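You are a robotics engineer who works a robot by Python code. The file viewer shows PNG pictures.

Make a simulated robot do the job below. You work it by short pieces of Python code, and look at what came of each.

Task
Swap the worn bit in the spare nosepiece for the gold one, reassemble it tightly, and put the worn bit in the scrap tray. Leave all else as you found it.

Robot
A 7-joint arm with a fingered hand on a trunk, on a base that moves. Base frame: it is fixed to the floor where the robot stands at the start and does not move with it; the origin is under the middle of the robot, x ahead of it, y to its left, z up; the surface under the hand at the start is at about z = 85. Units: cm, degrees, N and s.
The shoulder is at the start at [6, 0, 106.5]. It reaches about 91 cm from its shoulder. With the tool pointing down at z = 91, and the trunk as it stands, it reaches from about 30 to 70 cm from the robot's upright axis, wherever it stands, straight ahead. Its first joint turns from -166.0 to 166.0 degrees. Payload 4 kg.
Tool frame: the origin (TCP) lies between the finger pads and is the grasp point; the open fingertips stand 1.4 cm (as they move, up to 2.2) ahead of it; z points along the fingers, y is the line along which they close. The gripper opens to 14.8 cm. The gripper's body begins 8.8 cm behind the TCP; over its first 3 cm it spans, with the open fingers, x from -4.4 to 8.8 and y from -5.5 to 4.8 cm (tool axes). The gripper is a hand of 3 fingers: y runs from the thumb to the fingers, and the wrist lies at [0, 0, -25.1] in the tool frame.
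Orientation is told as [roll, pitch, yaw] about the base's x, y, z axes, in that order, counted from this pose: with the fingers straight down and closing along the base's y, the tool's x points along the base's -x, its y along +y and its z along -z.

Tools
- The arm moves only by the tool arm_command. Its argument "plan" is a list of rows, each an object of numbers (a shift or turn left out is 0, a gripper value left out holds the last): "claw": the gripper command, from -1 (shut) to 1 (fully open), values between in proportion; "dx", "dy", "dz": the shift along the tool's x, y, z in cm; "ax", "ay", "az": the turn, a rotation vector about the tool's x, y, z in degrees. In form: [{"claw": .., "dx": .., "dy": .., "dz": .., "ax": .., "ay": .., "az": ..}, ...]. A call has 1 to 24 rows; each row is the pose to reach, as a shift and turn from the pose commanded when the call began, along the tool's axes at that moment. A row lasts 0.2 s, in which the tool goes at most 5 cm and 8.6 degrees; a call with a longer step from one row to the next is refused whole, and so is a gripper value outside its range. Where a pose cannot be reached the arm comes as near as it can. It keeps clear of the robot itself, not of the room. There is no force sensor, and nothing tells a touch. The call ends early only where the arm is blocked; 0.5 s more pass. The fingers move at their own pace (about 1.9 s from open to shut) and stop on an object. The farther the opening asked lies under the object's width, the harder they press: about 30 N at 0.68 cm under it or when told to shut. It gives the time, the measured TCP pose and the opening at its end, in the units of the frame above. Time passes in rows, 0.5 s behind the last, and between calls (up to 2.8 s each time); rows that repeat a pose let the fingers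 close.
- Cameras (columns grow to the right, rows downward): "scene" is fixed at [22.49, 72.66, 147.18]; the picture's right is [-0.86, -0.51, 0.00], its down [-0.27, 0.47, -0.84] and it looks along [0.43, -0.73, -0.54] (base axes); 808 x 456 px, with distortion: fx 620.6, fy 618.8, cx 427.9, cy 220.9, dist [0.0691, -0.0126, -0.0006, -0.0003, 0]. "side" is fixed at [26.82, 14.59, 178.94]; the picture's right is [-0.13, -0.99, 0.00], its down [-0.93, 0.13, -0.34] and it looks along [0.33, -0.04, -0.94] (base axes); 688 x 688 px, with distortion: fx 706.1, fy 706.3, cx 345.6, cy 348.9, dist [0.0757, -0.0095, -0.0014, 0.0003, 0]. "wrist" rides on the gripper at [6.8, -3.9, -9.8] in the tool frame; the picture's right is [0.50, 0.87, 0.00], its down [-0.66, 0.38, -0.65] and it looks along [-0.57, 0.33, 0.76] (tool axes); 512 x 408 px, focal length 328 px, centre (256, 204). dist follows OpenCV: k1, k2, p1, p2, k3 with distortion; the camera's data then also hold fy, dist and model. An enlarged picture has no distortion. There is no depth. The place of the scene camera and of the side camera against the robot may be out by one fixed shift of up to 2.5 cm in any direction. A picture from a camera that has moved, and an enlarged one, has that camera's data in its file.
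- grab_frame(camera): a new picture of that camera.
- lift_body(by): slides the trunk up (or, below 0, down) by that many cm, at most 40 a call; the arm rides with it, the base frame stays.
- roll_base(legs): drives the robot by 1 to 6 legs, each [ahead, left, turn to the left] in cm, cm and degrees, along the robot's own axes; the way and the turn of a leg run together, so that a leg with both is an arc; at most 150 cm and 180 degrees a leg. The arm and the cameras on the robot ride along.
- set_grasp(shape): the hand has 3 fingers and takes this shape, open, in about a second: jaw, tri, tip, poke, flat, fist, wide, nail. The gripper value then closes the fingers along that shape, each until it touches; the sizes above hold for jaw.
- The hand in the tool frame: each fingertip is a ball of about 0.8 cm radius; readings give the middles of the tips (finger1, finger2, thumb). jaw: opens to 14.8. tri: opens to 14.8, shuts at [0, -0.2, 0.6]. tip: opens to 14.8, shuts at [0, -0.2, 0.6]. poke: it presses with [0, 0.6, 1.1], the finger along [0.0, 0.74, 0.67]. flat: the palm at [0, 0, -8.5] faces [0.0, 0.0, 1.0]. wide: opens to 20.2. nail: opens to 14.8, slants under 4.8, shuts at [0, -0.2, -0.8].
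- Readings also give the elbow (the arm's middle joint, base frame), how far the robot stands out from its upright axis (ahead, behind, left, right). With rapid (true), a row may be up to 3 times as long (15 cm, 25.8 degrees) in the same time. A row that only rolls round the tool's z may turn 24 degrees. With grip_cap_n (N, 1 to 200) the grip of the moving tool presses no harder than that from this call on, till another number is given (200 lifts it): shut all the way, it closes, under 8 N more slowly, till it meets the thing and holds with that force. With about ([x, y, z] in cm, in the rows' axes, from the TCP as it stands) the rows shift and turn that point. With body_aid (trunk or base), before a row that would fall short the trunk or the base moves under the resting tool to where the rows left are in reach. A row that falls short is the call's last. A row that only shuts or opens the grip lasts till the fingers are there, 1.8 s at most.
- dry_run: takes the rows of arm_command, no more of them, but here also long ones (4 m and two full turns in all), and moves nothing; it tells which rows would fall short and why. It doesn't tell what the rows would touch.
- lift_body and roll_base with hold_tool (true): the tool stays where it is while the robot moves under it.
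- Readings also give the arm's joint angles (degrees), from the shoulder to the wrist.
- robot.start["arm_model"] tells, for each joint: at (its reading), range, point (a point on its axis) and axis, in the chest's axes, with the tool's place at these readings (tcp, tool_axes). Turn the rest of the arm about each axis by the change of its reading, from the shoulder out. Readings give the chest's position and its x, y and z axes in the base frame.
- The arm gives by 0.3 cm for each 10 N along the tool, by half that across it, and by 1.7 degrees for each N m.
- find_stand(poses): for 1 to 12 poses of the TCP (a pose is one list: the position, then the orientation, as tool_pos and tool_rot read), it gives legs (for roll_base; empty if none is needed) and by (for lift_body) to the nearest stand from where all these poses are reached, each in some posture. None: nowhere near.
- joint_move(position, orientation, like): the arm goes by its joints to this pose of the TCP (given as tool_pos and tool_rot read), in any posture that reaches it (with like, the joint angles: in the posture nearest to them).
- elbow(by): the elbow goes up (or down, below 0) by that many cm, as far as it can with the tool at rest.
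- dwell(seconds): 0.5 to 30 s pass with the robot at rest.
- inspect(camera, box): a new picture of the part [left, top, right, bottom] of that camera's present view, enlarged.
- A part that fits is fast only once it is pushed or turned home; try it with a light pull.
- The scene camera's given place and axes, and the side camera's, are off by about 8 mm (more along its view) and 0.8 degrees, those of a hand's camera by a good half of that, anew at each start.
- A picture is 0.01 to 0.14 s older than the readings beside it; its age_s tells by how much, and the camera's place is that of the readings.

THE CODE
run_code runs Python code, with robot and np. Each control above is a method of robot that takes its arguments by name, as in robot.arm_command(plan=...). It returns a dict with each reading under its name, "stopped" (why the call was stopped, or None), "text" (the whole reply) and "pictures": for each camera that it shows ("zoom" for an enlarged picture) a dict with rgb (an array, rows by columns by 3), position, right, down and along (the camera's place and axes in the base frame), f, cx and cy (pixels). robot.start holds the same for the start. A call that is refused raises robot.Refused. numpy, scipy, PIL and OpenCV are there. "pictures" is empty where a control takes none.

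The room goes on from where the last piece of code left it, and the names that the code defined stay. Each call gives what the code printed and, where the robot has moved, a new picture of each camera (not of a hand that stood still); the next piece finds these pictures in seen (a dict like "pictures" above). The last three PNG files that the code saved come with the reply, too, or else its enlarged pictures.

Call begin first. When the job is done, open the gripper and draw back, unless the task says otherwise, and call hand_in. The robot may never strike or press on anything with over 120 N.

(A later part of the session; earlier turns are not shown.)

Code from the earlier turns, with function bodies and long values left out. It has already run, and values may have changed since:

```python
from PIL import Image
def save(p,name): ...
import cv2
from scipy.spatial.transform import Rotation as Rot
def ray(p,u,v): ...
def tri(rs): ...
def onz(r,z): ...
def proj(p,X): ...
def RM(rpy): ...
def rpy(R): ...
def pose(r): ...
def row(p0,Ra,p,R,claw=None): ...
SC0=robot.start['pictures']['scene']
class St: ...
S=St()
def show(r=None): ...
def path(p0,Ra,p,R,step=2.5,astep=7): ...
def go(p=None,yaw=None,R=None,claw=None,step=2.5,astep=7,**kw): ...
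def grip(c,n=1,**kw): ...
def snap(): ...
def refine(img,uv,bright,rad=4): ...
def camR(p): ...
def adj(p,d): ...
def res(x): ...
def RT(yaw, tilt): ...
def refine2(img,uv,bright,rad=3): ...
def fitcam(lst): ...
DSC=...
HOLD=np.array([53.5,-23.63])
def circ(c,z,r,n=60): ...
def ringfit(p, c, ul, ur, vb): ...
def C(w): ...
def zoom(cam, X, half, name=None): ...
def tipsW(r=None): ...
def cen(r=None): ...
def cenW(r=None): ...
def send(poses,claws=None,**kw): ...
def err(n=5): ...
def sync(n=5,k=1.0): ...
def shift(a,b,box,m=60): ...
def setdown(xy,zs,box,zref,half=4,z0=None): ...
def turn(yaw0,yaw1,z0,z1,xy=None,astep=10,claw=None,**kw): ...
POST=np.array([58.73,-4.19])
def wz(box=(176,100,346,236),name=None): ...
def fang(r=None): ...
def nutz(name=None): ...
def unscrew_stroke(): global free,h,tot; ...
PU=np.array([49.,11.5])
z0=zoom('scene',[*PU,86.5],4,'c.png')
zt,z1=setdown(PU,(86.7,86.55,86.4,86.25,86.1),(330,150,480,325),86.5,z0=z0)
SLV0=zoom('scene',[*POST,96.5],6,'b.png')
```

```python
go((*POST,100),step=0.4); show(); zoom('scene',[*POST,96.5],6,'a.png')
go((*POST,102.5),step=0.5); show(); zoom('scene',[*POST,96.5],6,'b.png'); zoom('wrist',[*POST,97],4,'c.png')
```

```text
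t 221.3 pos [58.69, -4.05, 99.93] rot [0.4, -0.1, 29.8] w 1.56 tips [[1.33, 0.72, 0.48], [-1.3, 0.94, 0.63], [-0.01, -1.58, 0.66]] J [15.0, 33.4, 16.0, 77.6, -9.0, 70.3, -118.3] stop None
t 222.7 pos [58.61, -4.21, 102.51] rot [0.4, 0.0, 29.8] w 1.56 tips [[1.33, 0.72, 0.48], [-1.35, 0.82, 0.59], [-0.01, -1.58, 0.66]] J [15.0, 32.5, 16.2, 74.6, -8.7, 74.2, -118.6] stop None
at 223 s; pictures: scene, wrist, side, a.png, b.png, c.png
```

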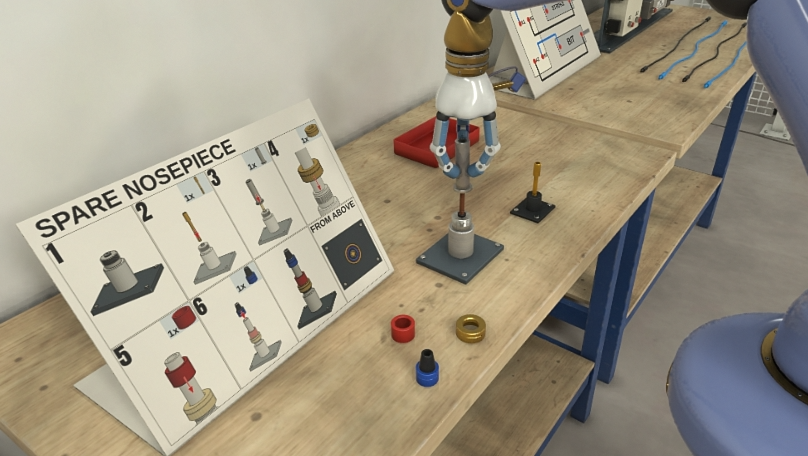

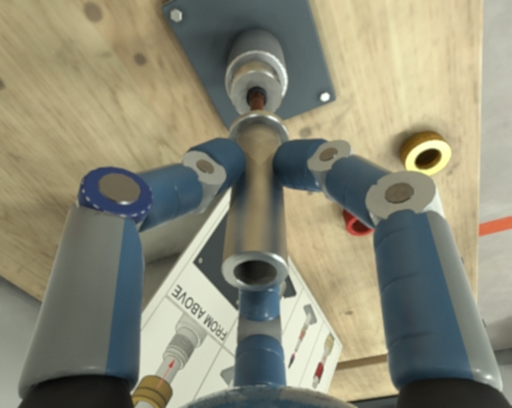

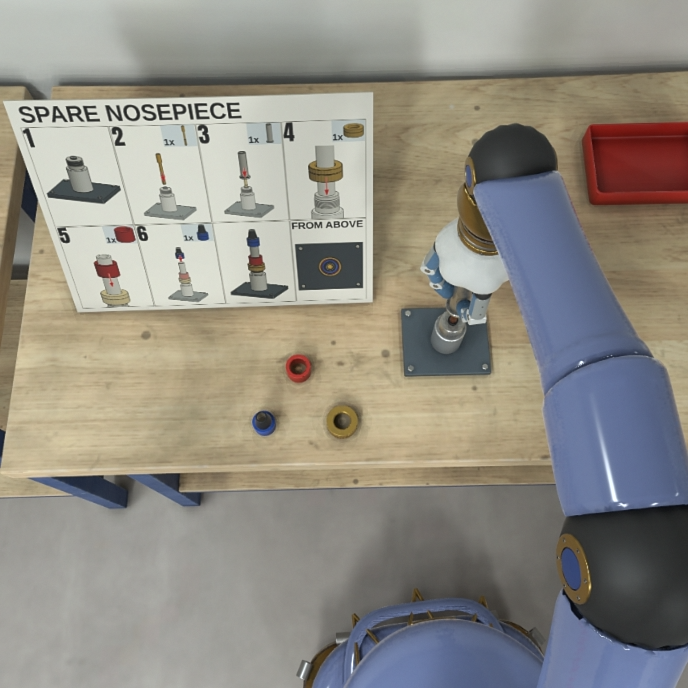

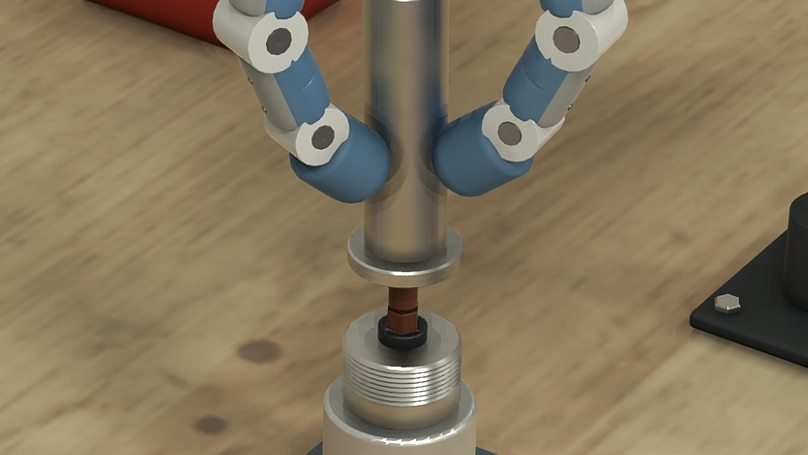

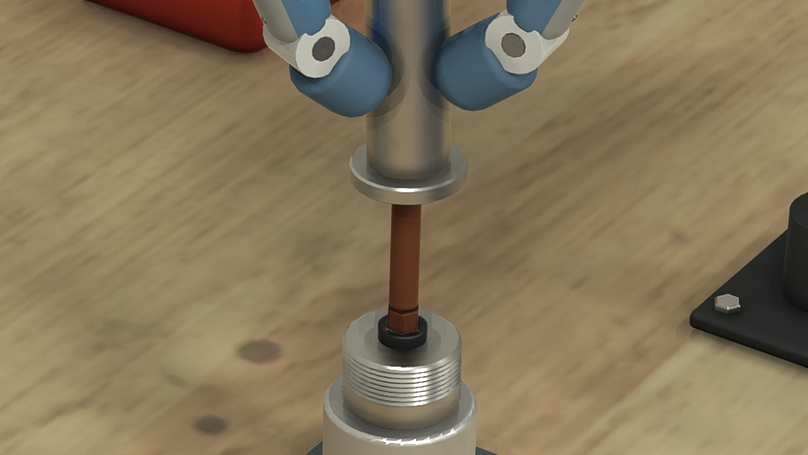

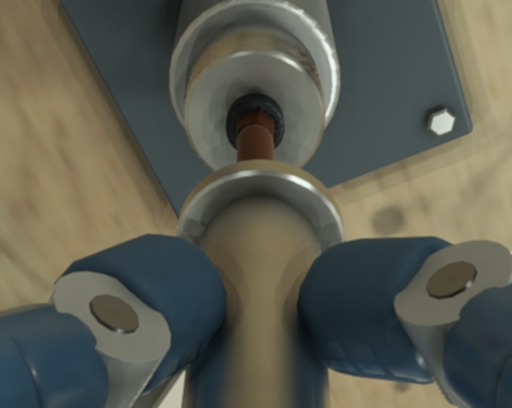

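```python
go((*POST,105.5),step=0.5); show(); SLVREF=(zoom('scene',[*POST,101],4,'a.png'),zoom('wrist',[*POST,101],3,'b.png'))
go((*POST,107.5),step=0.7); show(); zoom('scene',[*POST,100],8,'c.png')
```

```text
t 224.2 pos [58.67, -4.22, 105.35] rot [0.4, -0.1, 29.8] w 1.56 tips [[1.15, 0.75, 0.48], [-1.35, 0.82, 0.59], [-0.01, -1.58, 0.66]] J [14.9, 31.7, 16.4, 70.7, -8.4, 78.8, -118.9] stop None
t 225.2 pos [58.77, -4.23, 107.53] rot [0.4, -0.1, 29.8] w 1.55 tips [[1.15, 0.75, 0.48], [-1.35, 0.82, 0.59], [-0.01, -1.58, 0.66]] J [14.7, 31.6, 16.6, 67.2, -8.4, 82.4, -119.1] stop None
at 225 s; pictures: scene, wrist, side, a.png, b.png, c.png
```

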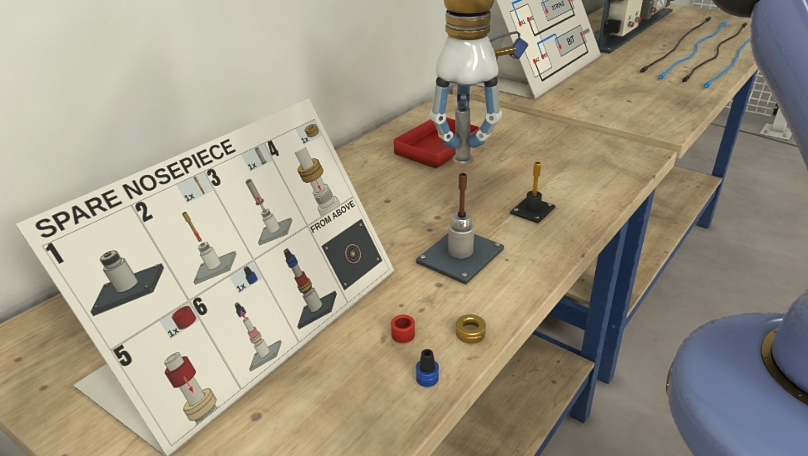

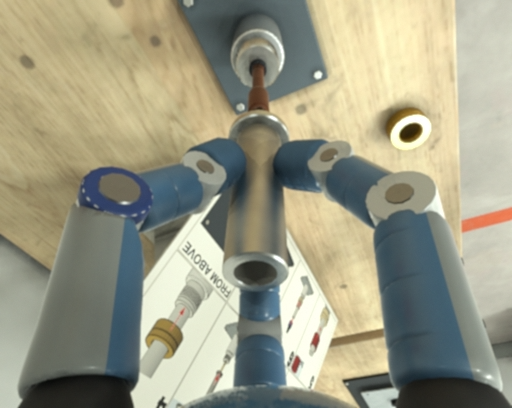

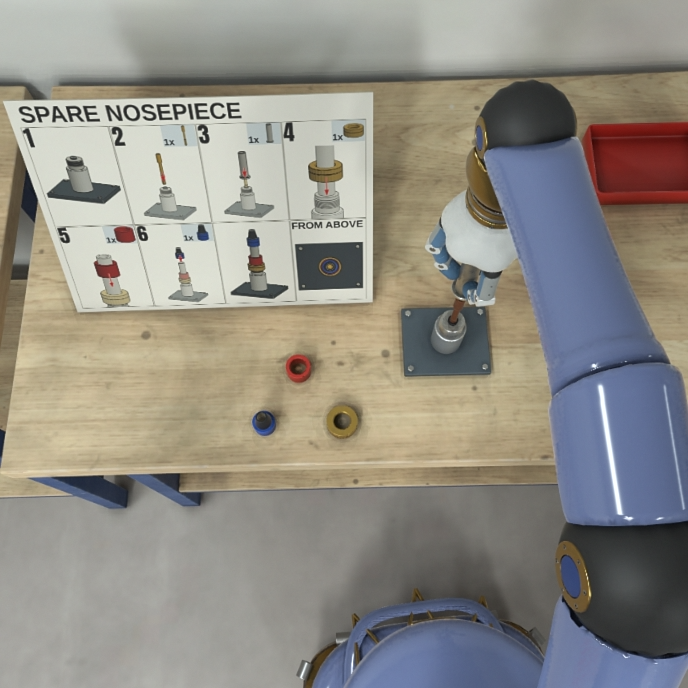

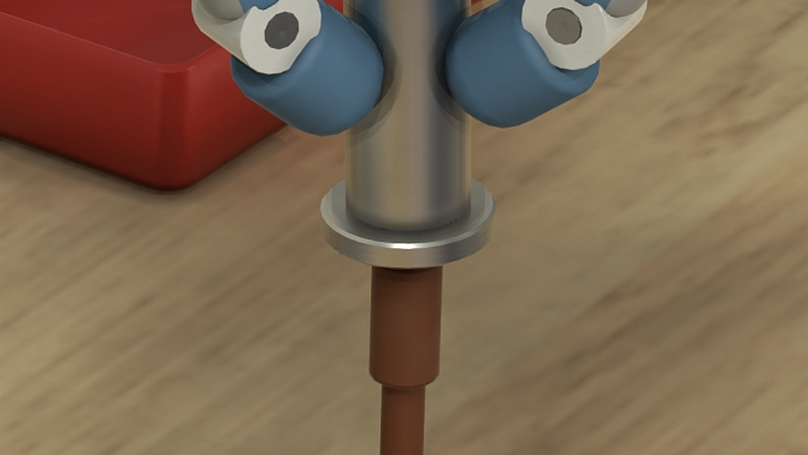

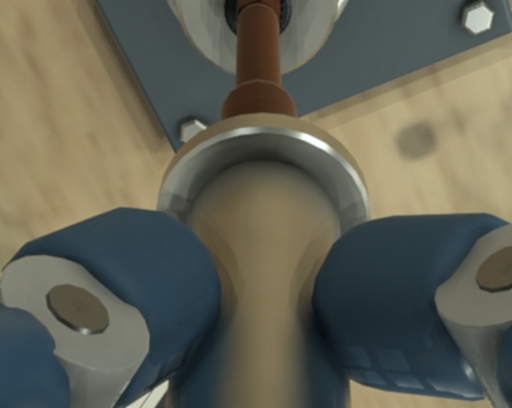

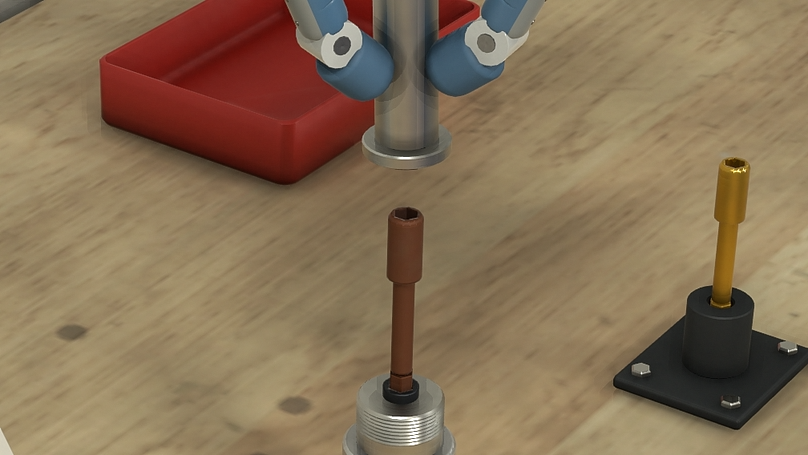

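```python
PS=np.array([57.5,8.])
go((*PS,107.5),step=1.5); go((*PS,92),step=2); go((*PS,89.9),step=0.6); show()
z0=zoom('scene',[*PS,88.5],5.5,'a.png')
print(proj(z0,[*PS,85.4]))
u,v=proj(z0,[*PS,85.4]).astype(int)
zt,z1=setdown(PS,(89.7,89.55,89.4,89.25,89.1),(u-55,v-15,u+55,v+45),88.5,half=5.5,z0=z0); save(z1,'b.png')
```

```text
t 230.8 pos [57.53, 8.05, 90.05] rot [0.4, 0.0, 29.8] w 1.53 tips [[1.15, 0.75, 0.48], [-1.33, 0.95, 0.66], [0.0, -1.47, 0.6]] J [2.9, 39.1, 17.1, 87.2, -12.6, 55.7, -102.0] stop None
[404.26 327.97]
89.7 [57.39, 8.14, 89.76] [2.89 5.72 0.97] seen z 89.72
89.55 [57.36, 8.04, 89.61] [ 2.06 11.34  0.96] seen z 89.55
89.4 [57.46, 8.1, 89.33] [ 1.19 18.    0.93] seen z 89.35
89.25 [57.44, 8.01, 89.29] [ 4.3  20.69  0.87] seen z 89.26
89.1 [57.31, 8.11, 89.27] [ 3.21 22.8   0.8 ] seen z 89.20
at 234 s; pictures: scene, wrist, side, a.png, b.png
```

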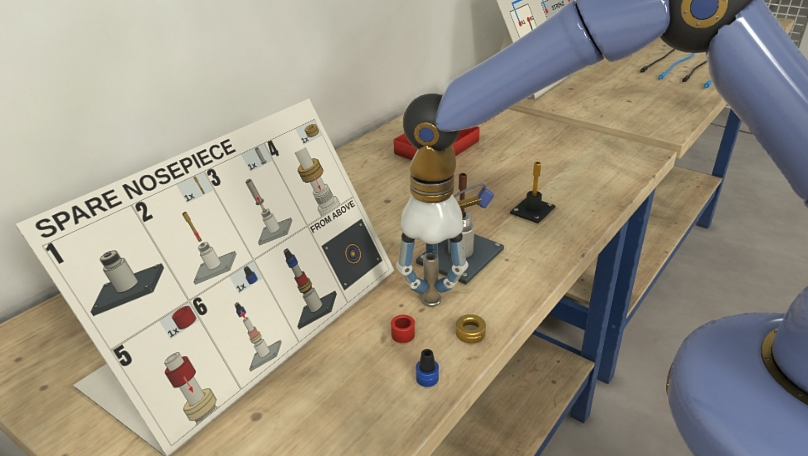

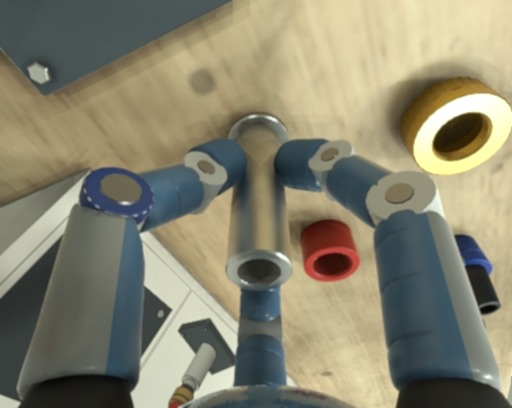

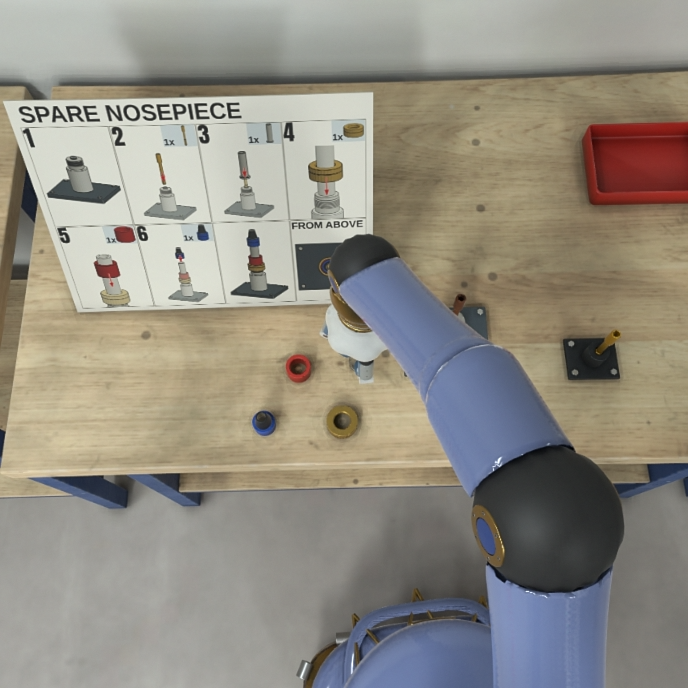

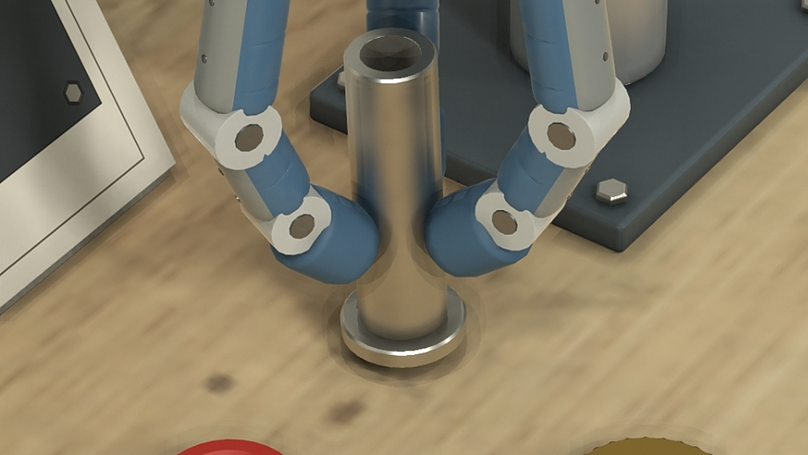

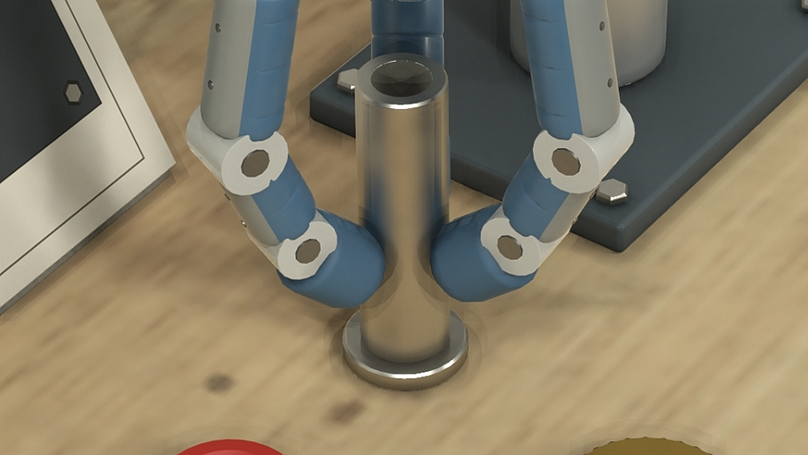

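```python
go((*PS,89.25)); grip(C(2.6),2); grip(C(4.2),2); show(); ZSLV=zoom('scene',[*PS,88.5],5.5,'a.png')
go((*PS,96.5),step=1); go((*PS,104),step=2); go((*POST,104),claw=C(3.5)); show()
BIT0=zoom('scene',[*POST,97],4.6,'b.png')
go((*POST,102.2),step=1); zoom('wrist',[*POST,97],4.5,'c.png')
```

```text
t 237.4 pos [57.39, 8.14, 89.23] rot [0.4, -0.1, 29.8] w 4.12 tips [[2.49, 1.37, 0.58], [-2.5, 1.44, 0.61], [-0.02, -2.92, 0.65]] J [2.9, 39.5, 17.0, 87.7, -12.8, 54.7, -101.9] stop None
t 242.1 pos [58.45, -4.27, 104.1] rot [0.4, -0.1, 29.9] w 3.43 tips [[2.21, 1.29, 0.57], [-2.19, 1.25, 0.67], [0.02, -2.59, 0.6]] J [15.9, 31.9, 17.6, 73.0, -9.1, 76.6, -118.5] stop None
at 243 s; pictures: scene, wrist, side, a.png, b.png, c.png
```

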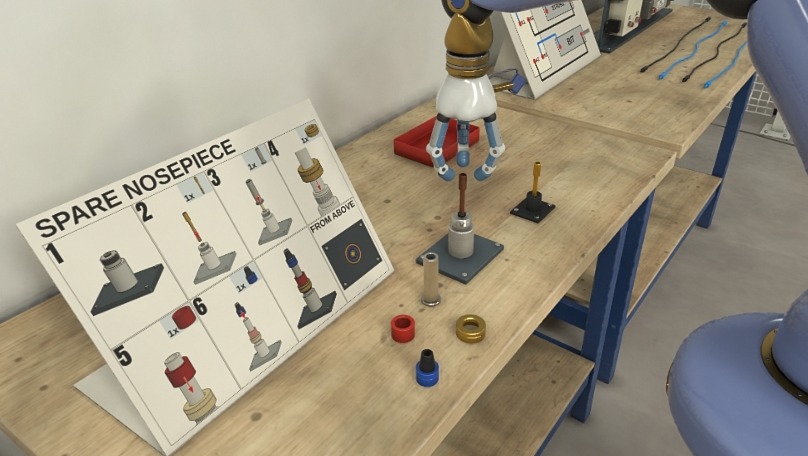

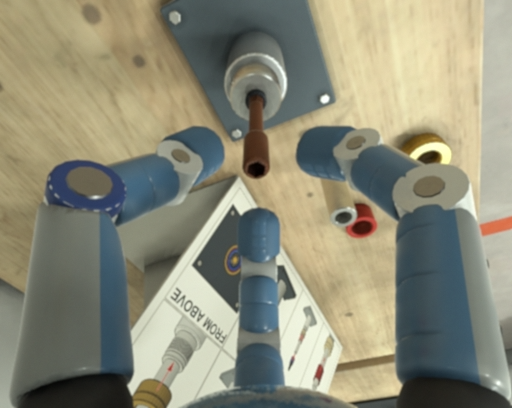

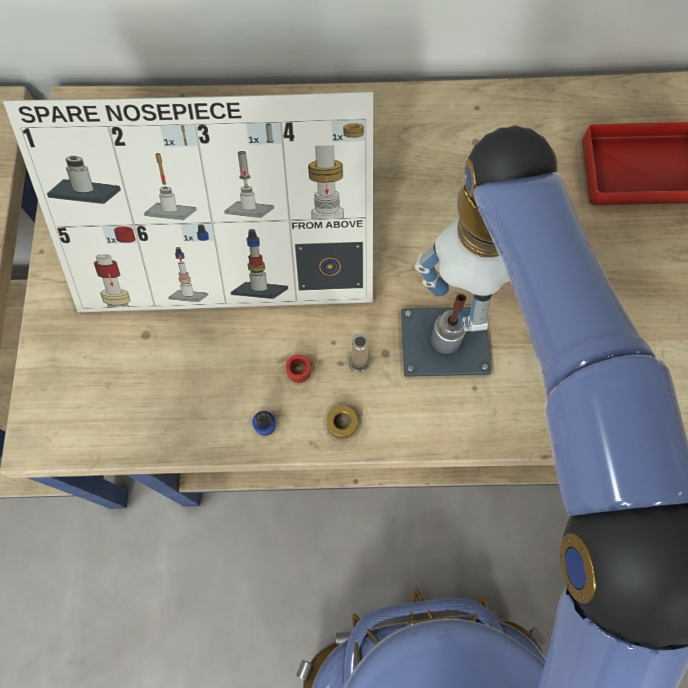

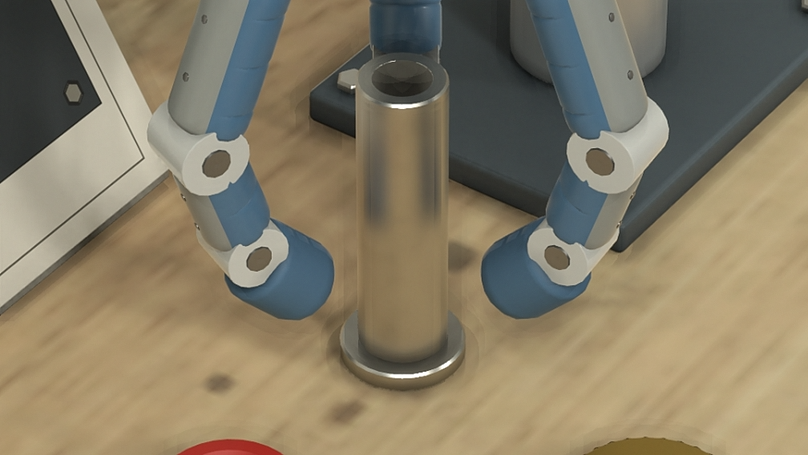

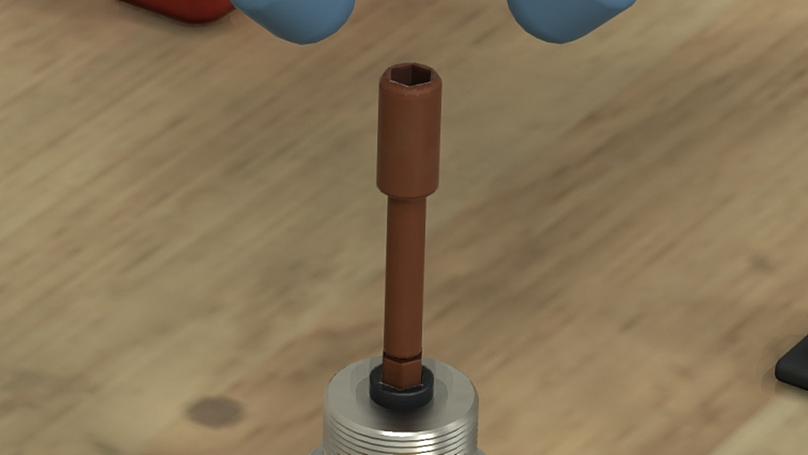

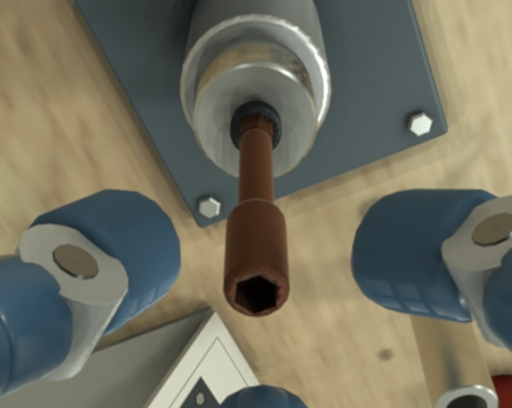

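```python
def rect(p,c,z,half=1.0,n=500):
    # top view, base x to the right, base y upward
    s=np.linspace(-half,half,n); X,Y=np.meshgrid(c[0]+s,c[1]-s)
    uv=proj(p,np.stack([X,Y,np.full_like(X,z)],-1)).astype(np.float32)
    return cv2.remap(p['rgb'],uv[...,0],uv[...,1],cv2.INTER_CUBIC)
def gam(im,g=0.6): return (255*(im/255.)**g).astype(np.uint8)
print('top',ringfit(BIT0,POST,379,442,93),'head bot',ringfit(BIT0,POST,377,439,199),'spigot top',ringfit(BIT0,POST,370,433,398),'spigot bot',ringfit(BIT0,POST,370,433,410),'hex top',ringfit(BIT0,POST,382,422,364))
go((*POST,99.7),step=0.6); show()
WB1=zoom('wrist',[*POST,100.3],1.3); WB2=zoom('wrist',[*POST,93.5],2)
BITW=wz((196,70,316,230))
im1=rect(WB1,POST,100.3); 
go((*POST,104),step=1.5); go((*HOLD,104),step=2.5); go((*HOLD,98),step=2); show()
G1=zoom('wrist',[*HOLD,92.5],4,'b.png')
GS=zoom('scene',[*HOLD,91.5],5,'c.png')
Image.fromarray(np.hstack([gam(im1),gam(rect(WB2,POST,93.5)),gam(rect(zoom('wrist',[*HOLD,94.95],1.5),HOLD,94.95))])).save('a.png')
```

```text
top (np.float64(100.46), np.float64(1.25), np.float64(-2.5)) head bot (np.float64(98.04), np.float64(1.25), np.float64(-3.1)) spigot top (np.float64(93.34), np.float64(1.3), np.float64(-2.2)) spigot bot (np.float64(93.05), np.float64(1.31), np.float64(-2.6)) hex top (np.float64(94.01), np.float64(0.82), np.float64(-1.9))
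t 244.2 pos [58.68, -4.1, 99.75] rot [0.3, -0.1, 29.8] w 3.43 tips [[2.21, 1.29, 0.57], [-2.19, 1.25, 0.67], [0.02, -2.59, 0.6]] J [15.8, 33.8, 17.2, 77.6, -9.8, 70.2, -117.8] stop None
t 248.6 pos [53.3, -23.68, 97.87] rot [0.4, 0.1, 29.8] w 3.48 tips [[2.21, 1.29, 0.57], [-2.19, 1.25, 0.67], [0.02, -2.59, 0.6]] J [34.4, 34.5, 11.8, 79.2, -7.0, 67.2, -141.6] stop None
at 249 s; pictures: scene, wrist, side, b.png, c.png, a.png
```

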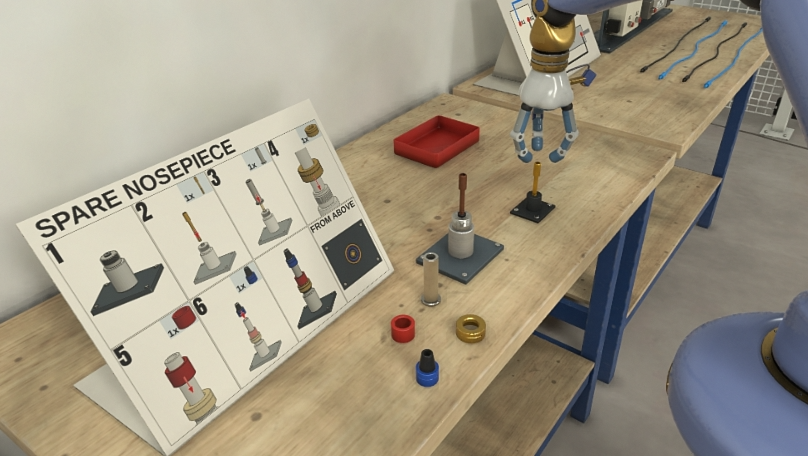

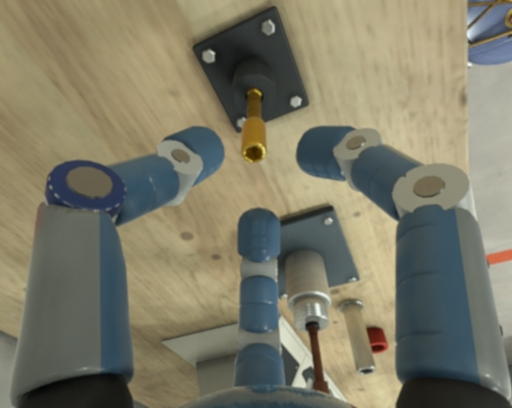

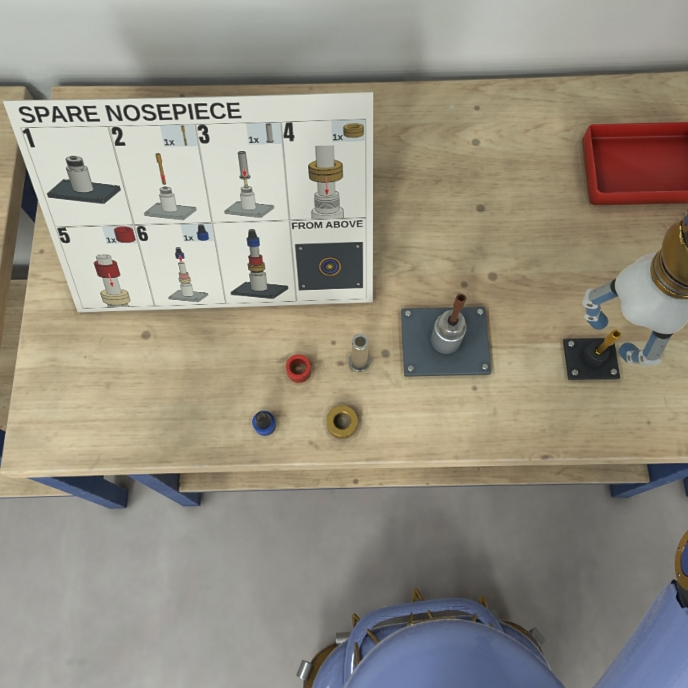

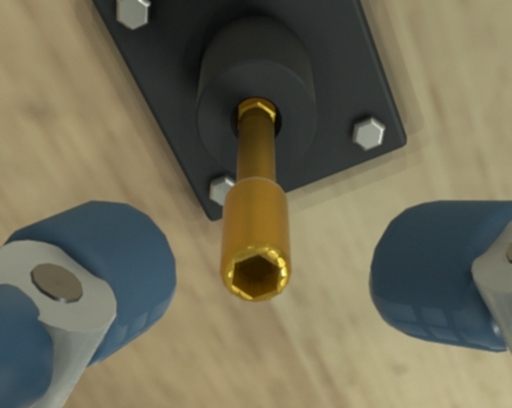

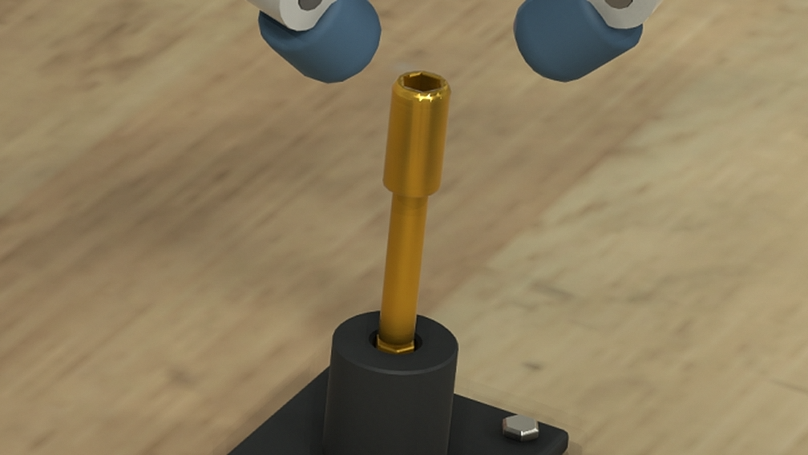

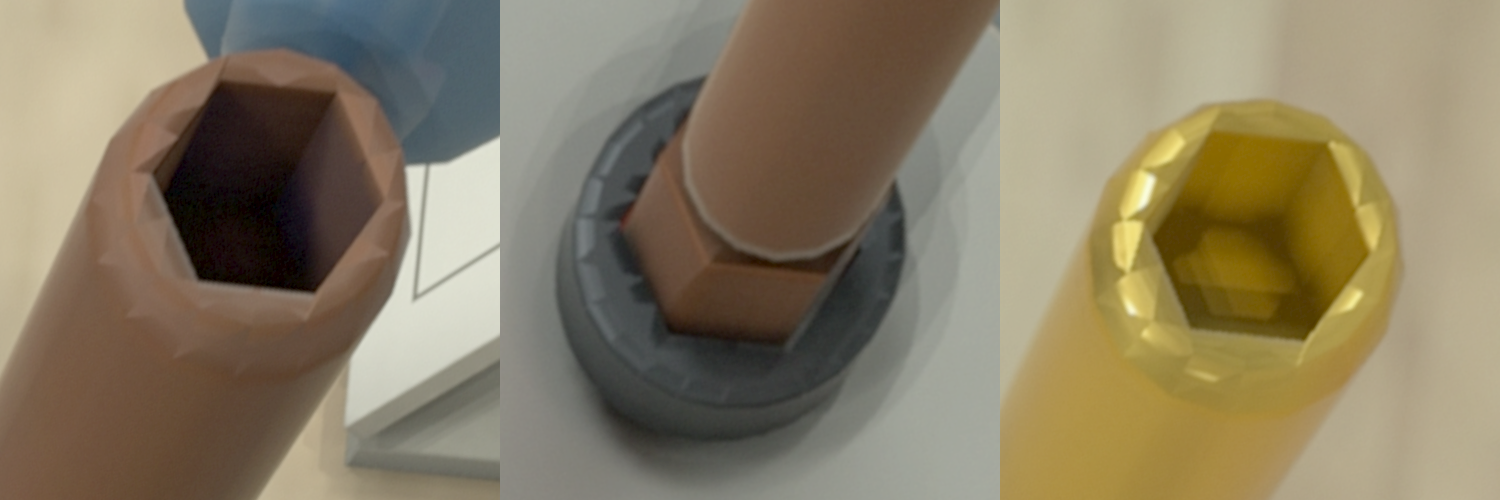

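```python
go((*HOLD,104),step=2); go((*POST,104),step=2.5); go((*POST,99.8),step=0.7); show()
grip(C(2.2),2)
r=grip(-1,3,grip_cap_n=5); show(); print(cen(),cenW())
r=grip(-1,2,grip_cap_n=12); show(); print(cen(),cenW())
WORN_W=wz((196,70,316,230),'a.png'); z1=zoom('scene',[*POST,97],4.6)
print(shift(BIT0,z1,(380,60,440,100)),shift(BIT0,z1,(380,340,425,380)))
for z in (100.1,100.4,100.8):
    go((*POST,z),step=0.2); z1=zoom('scene',[*POST,97],4.6); print(z,S.r['tool_pos'],shift(BIT0,z1,(380,60,440,100)),shift(BIT0,z1,(380,340,425,380)))
save(z1,'b.png')
```

```text
t 253.5 pos [58.52, -4.16, 99.8] rot [0.3, -0.1, 29.7] w 3.48 tips [[2.21, 1.29, 0.57], [-2.19, 1.25, 0.67], [0.02, -2.59, 0.6]] J [14.9, 33.5, 15.9, 77.9, -9.0, 69.9, -118.3] stop None
t 255.9 pos [58.51, -4.18, 99.78] rot [0.3, 0.0, 29.7] w 1.02 tips [[0.95, 0.57, 0.67], [-1.13, 0.55, 0.52], [0.01, -1.17, 0.44]] J [15.0, 33.5, 15.9, 77.9, -9.0, 69.9, -118.3] stop None
(array([-0.08,  0.01,  0.54]), np.float64(1.178855305785793)) (array([58.58, -4.13, 99.24]), np.float64(0.7577106115715857))
t 256.4 pos [58.51, -4.19, 99.78] rot [0.3, 0.0, 29.7] w 0.89 tips [[0.87, 0.61, 0.59], [-1.13, 0.55, 0.52], [-0.05, -1.21, 0.62]] J [14.9, 33.5, 15.9, 77.9, -9.0, 69.9, -118.3] stop None
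(array([-0.11, -0.04,  0.58]), np.float64(1.1752304336631814)) (array([58.62, -4.16, 99.2 ]), np.float64(0.7504608673263626))
[-2.06  2.19  0.83] [-0.19 -0.66  0.96]
100.1 [58.64, -4.23, 100.24] [ -3.13 -13.5    0.82] [ -0.13 -14.86   0.74]
100.4 [58.71, -4.18, 100.27] [ -2.85 -18.17   0.83] [-1.04  1.92  0.78]
100.8 [58.61, -4.07, 100.79] [ -3.81 -42.42   0.82] [-1.44  0.    0.81]
at 259 s; pictures: scene, wrist, side, a.png, b.png
```

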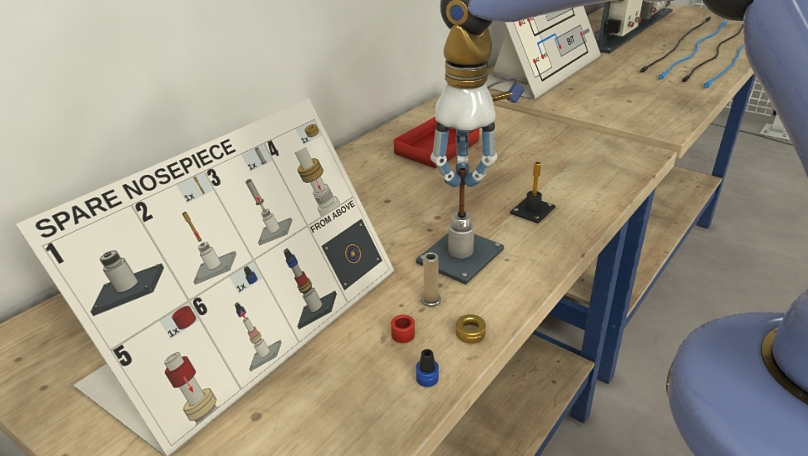

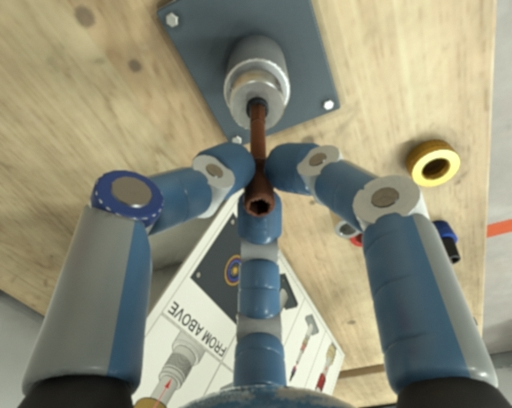

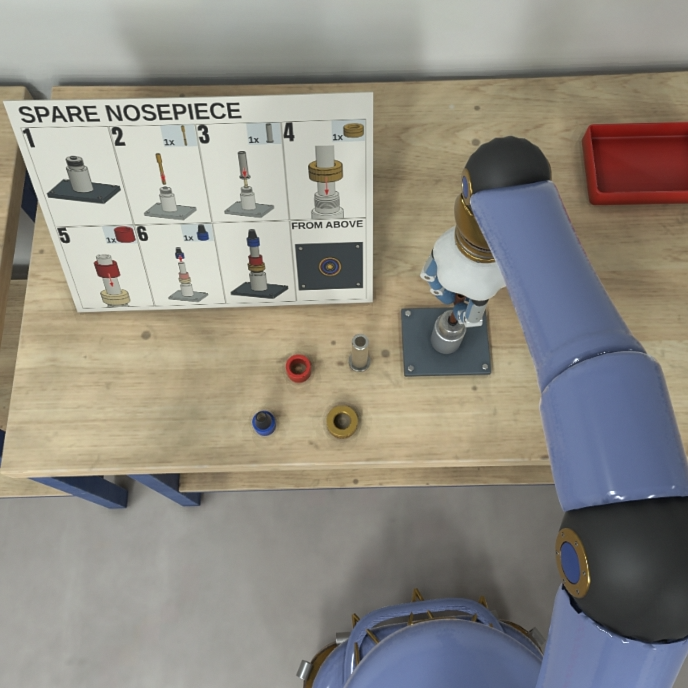

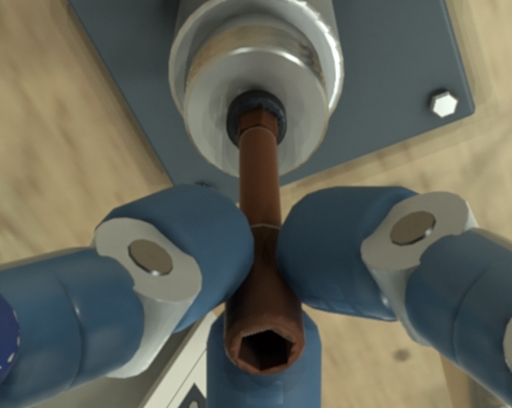

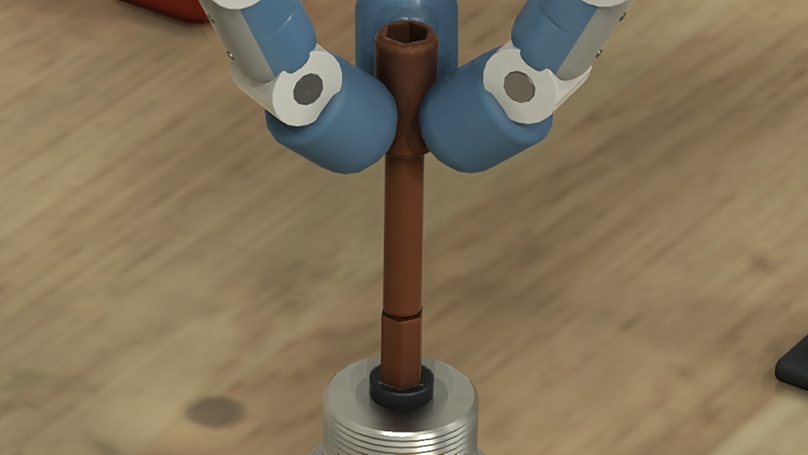

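```python
go((*POST,102.2),step=0.2); show(); WORN_S=zoom('scene',[*POST,94],2.2,'a.png'); 
go((*POST,104),step=0.4); show(); zs=zoom('scene',[*POST,99],6,'b.png')
ws=zoom('wrist',[*POST,93.35],1.6)
Image.fromarray(np.hstack([gam(ws['rgb'],0.5),gam(rect(ws,POST,93.35,n=408),0.5)])).save('c.png')
```

```text
t 260.5 pos [58.7, -4.14, 102.29] rot [0.3, -0.1, 29.7] w 0.85 tips [[0.87, 0.61, 0.59], [-1.06, 0.58, 0.62], [-0.05, -1.21, 0.62]] J [15.0, 32.6, 16.1, 75.0, -8.7, 73.7, -118.6] stop None
t 261.9 pos [58.47, -4.19, 104.02] rot [0.3, -0.1, 29.7] w 0.87 tips [[0.87, 0.61, 0.59], [-1.13, 0.67, 0.52], [-0.05, -1.21, 0.62]] J [14.9, 31.8, 16.3, 73.1, -8.5, 76.4, -118.7] stop None
at 262 s; pictures: scene, wrist, side, a.png, b.png, c.png
```

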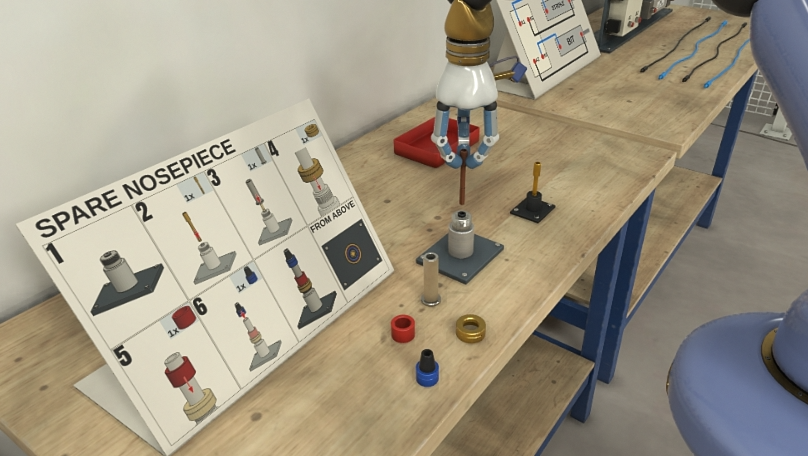

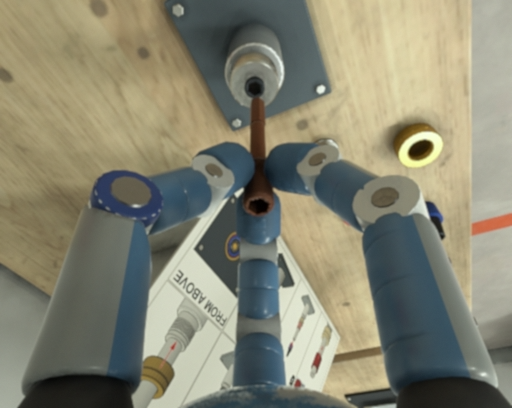

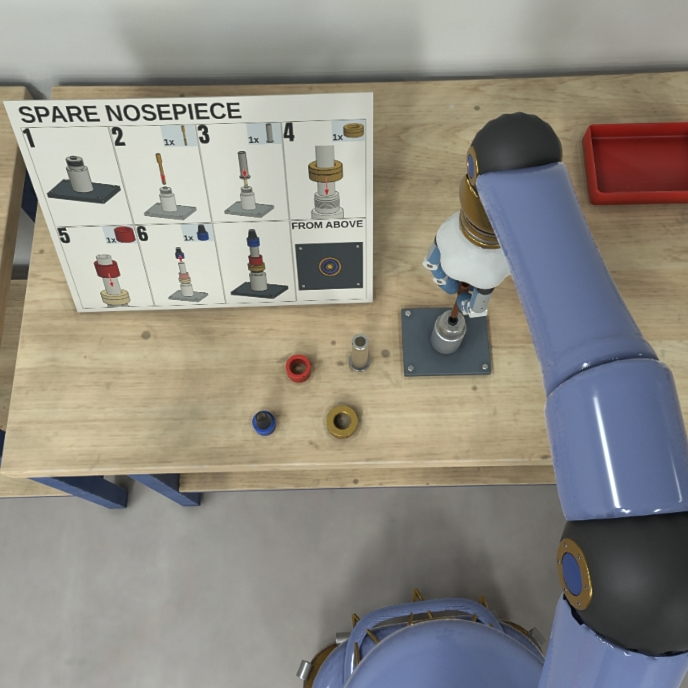

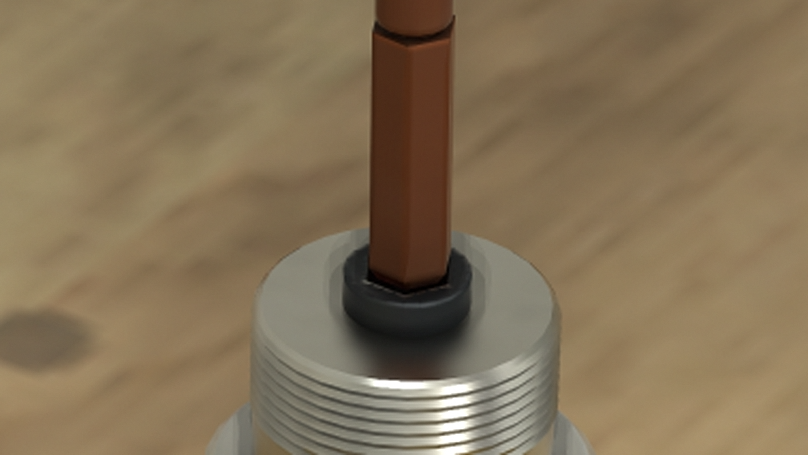

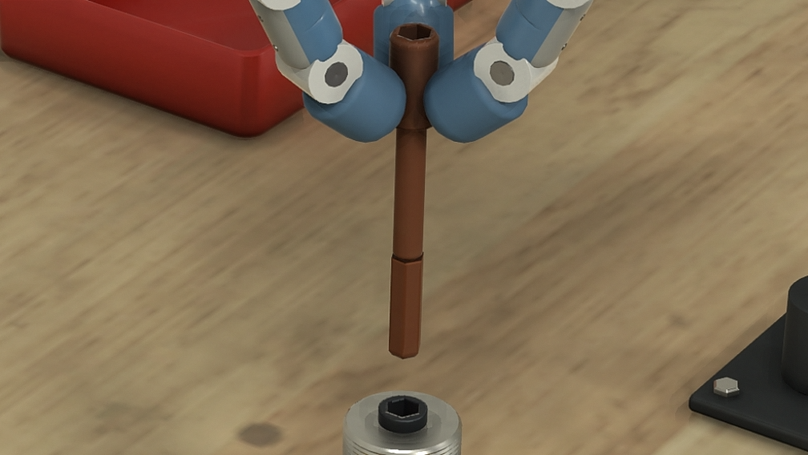

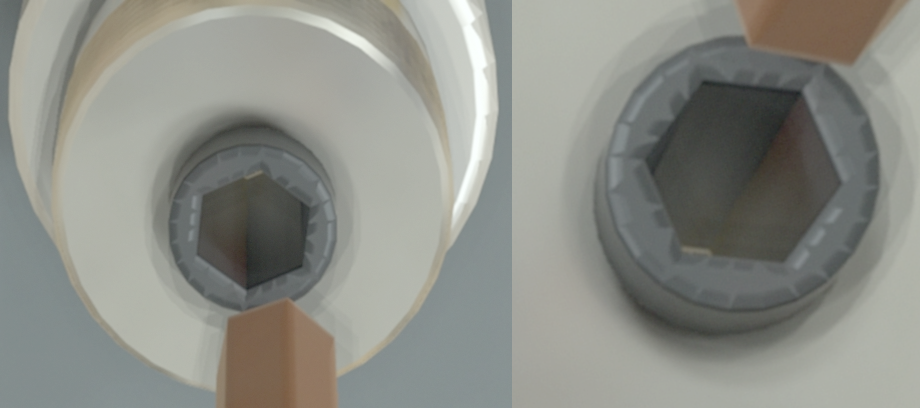

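```python
print('bit bottom',ringfit(zs,POST,389,420,359),'top',ringfit(zs,POST,391,438,46))
SC=adj(SC0,DSC)
for uv in [(676,152),(452,93),(560,282)]: print(onz(ray(SC,*uv),84.9))
def RL(az,tilt):
    R=RM([0,0,az-150]); left=np.array([-np.sin(np.radians(az)),np.cos(np.radians(az)),0])
    return Rot.from_rotvec(-left*np.radians(tilt)).as_matrix()@R
print(RL(-30,60)[:,2], RL(-30,60)@np.array([[7,4,0],[-7,4,0],[0,-8,0],[6.8,-3.9,-9.8]]).T)
PW=np.array([51.,-38.])
pl=[row(S.p,S.R,p,R) for p,R in [((*POST,111),S.R),((*PW,108),RM([0,0,10])),((*PW,108),RM([0,0,-80])),((*PW,108),RM([0,0,-180])),((*PW,104),RL(-30,30)),((*PW,98),RL(-30,60)),((*PW,87),RL(-30,60))]]
print(robot.dry_run(plan=pl)['text'])
```

```text
bit bottom (np.float64(95.23), np.float64(0.83), np.float64(-1.9)) top (np.float64(104.59), np.float64(1.19), np.float64(-2.8))
[ 35.42 -61.83  84.9 ]
[ 94.89 -70.09  84.9 ]
[41.78 -5.68 84.9 ]
[ 0.75 -0.43 -0.5 ] [[ 3.51 -5.24  1.73 -2.26]
 [-1.98 -5.02  7.    9.13]
 [ 6.98 -3.52 -3.46  8.31]]
would fall short: row 4, 5, 6, 7 (row 4: joint 6, 7 at its end (1 is at the shoulder); short by 0.1 cm and 114.0 degrees; another posture of the arm reaches the last pose; with body_aid the robot looks for a place from which the rows are in reach)
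fingertips at the last pose, as now bent (base frame): [[51.7, -38.5, 87.5], [50.4, -38.9, 86.1], [51.5, -37.1, 86.1]]
at 262 s; pictures: scene, wrist, side
```

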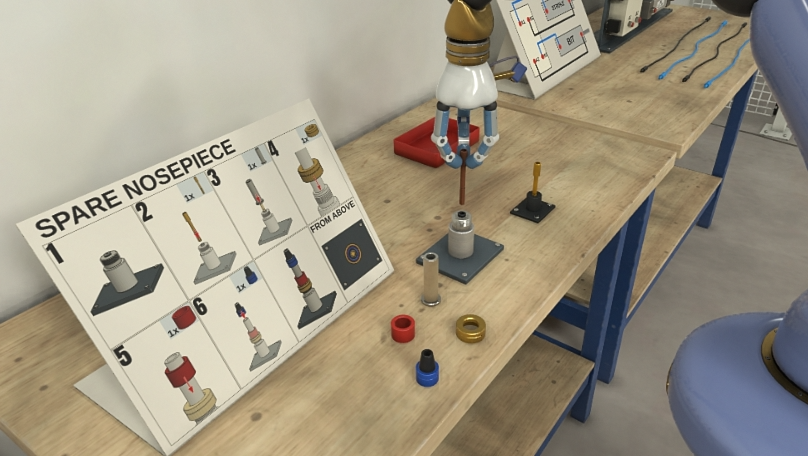

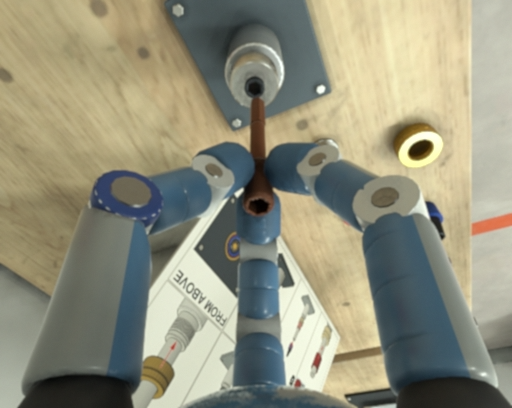

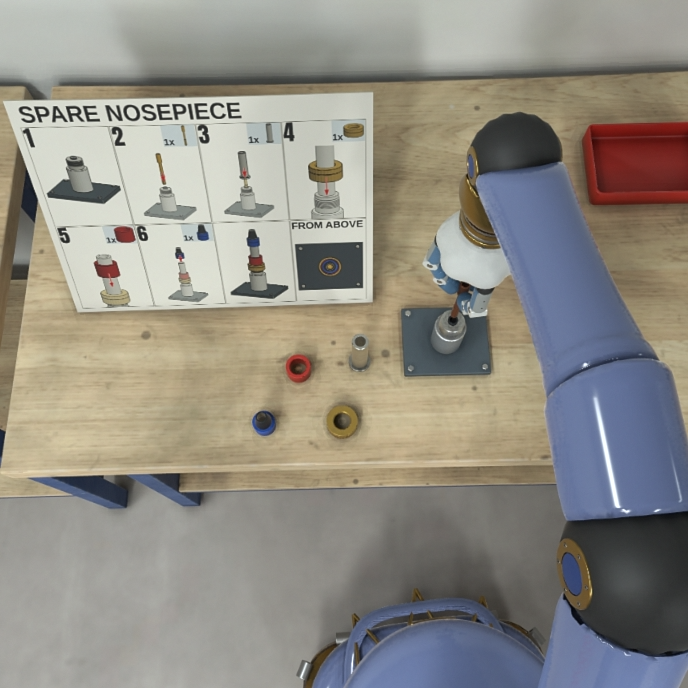

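```python
PW=np.array([51.,-40.])
go((*POST,108),step=1.5); go((56,-14,109),yaw=0); go((*PW,108),yaw=-60)
turn(-60,-180,108,108,xy=PW,astep=12); show()
pl=[row(S.p,S.R,p,R) for p,R in [((*PW,104),RL(-30,30)),((*PW,98),RL(-30,60)),((*PW,90),RL(-30,62)),((*PW,87),RL(-30,62))]]
print(robot.dry_run(plan=pl)['text'])
```

```text
t 269.3 pos [50.67, -40.07, 107.76] rot [-0.4, 0.1, 179.6] w 0.9 tips [[0.92, 0.53, 0.66], [-1.13, 0.67, 0.52], [-0.01, -1.18, 0.54]] J [36.8, 52.3, -19.1, 30.0, 15.6, 99.2, 44.0] stop None
every row is in reach
fingertips at the last pose, as now bent (base frame): [[51.7, -40.4, 87.5], [50.4, -40.9, 86.1], [51.5, -39.1, 86.1]]
at 269 s; pictures: scene, wrist, side
```

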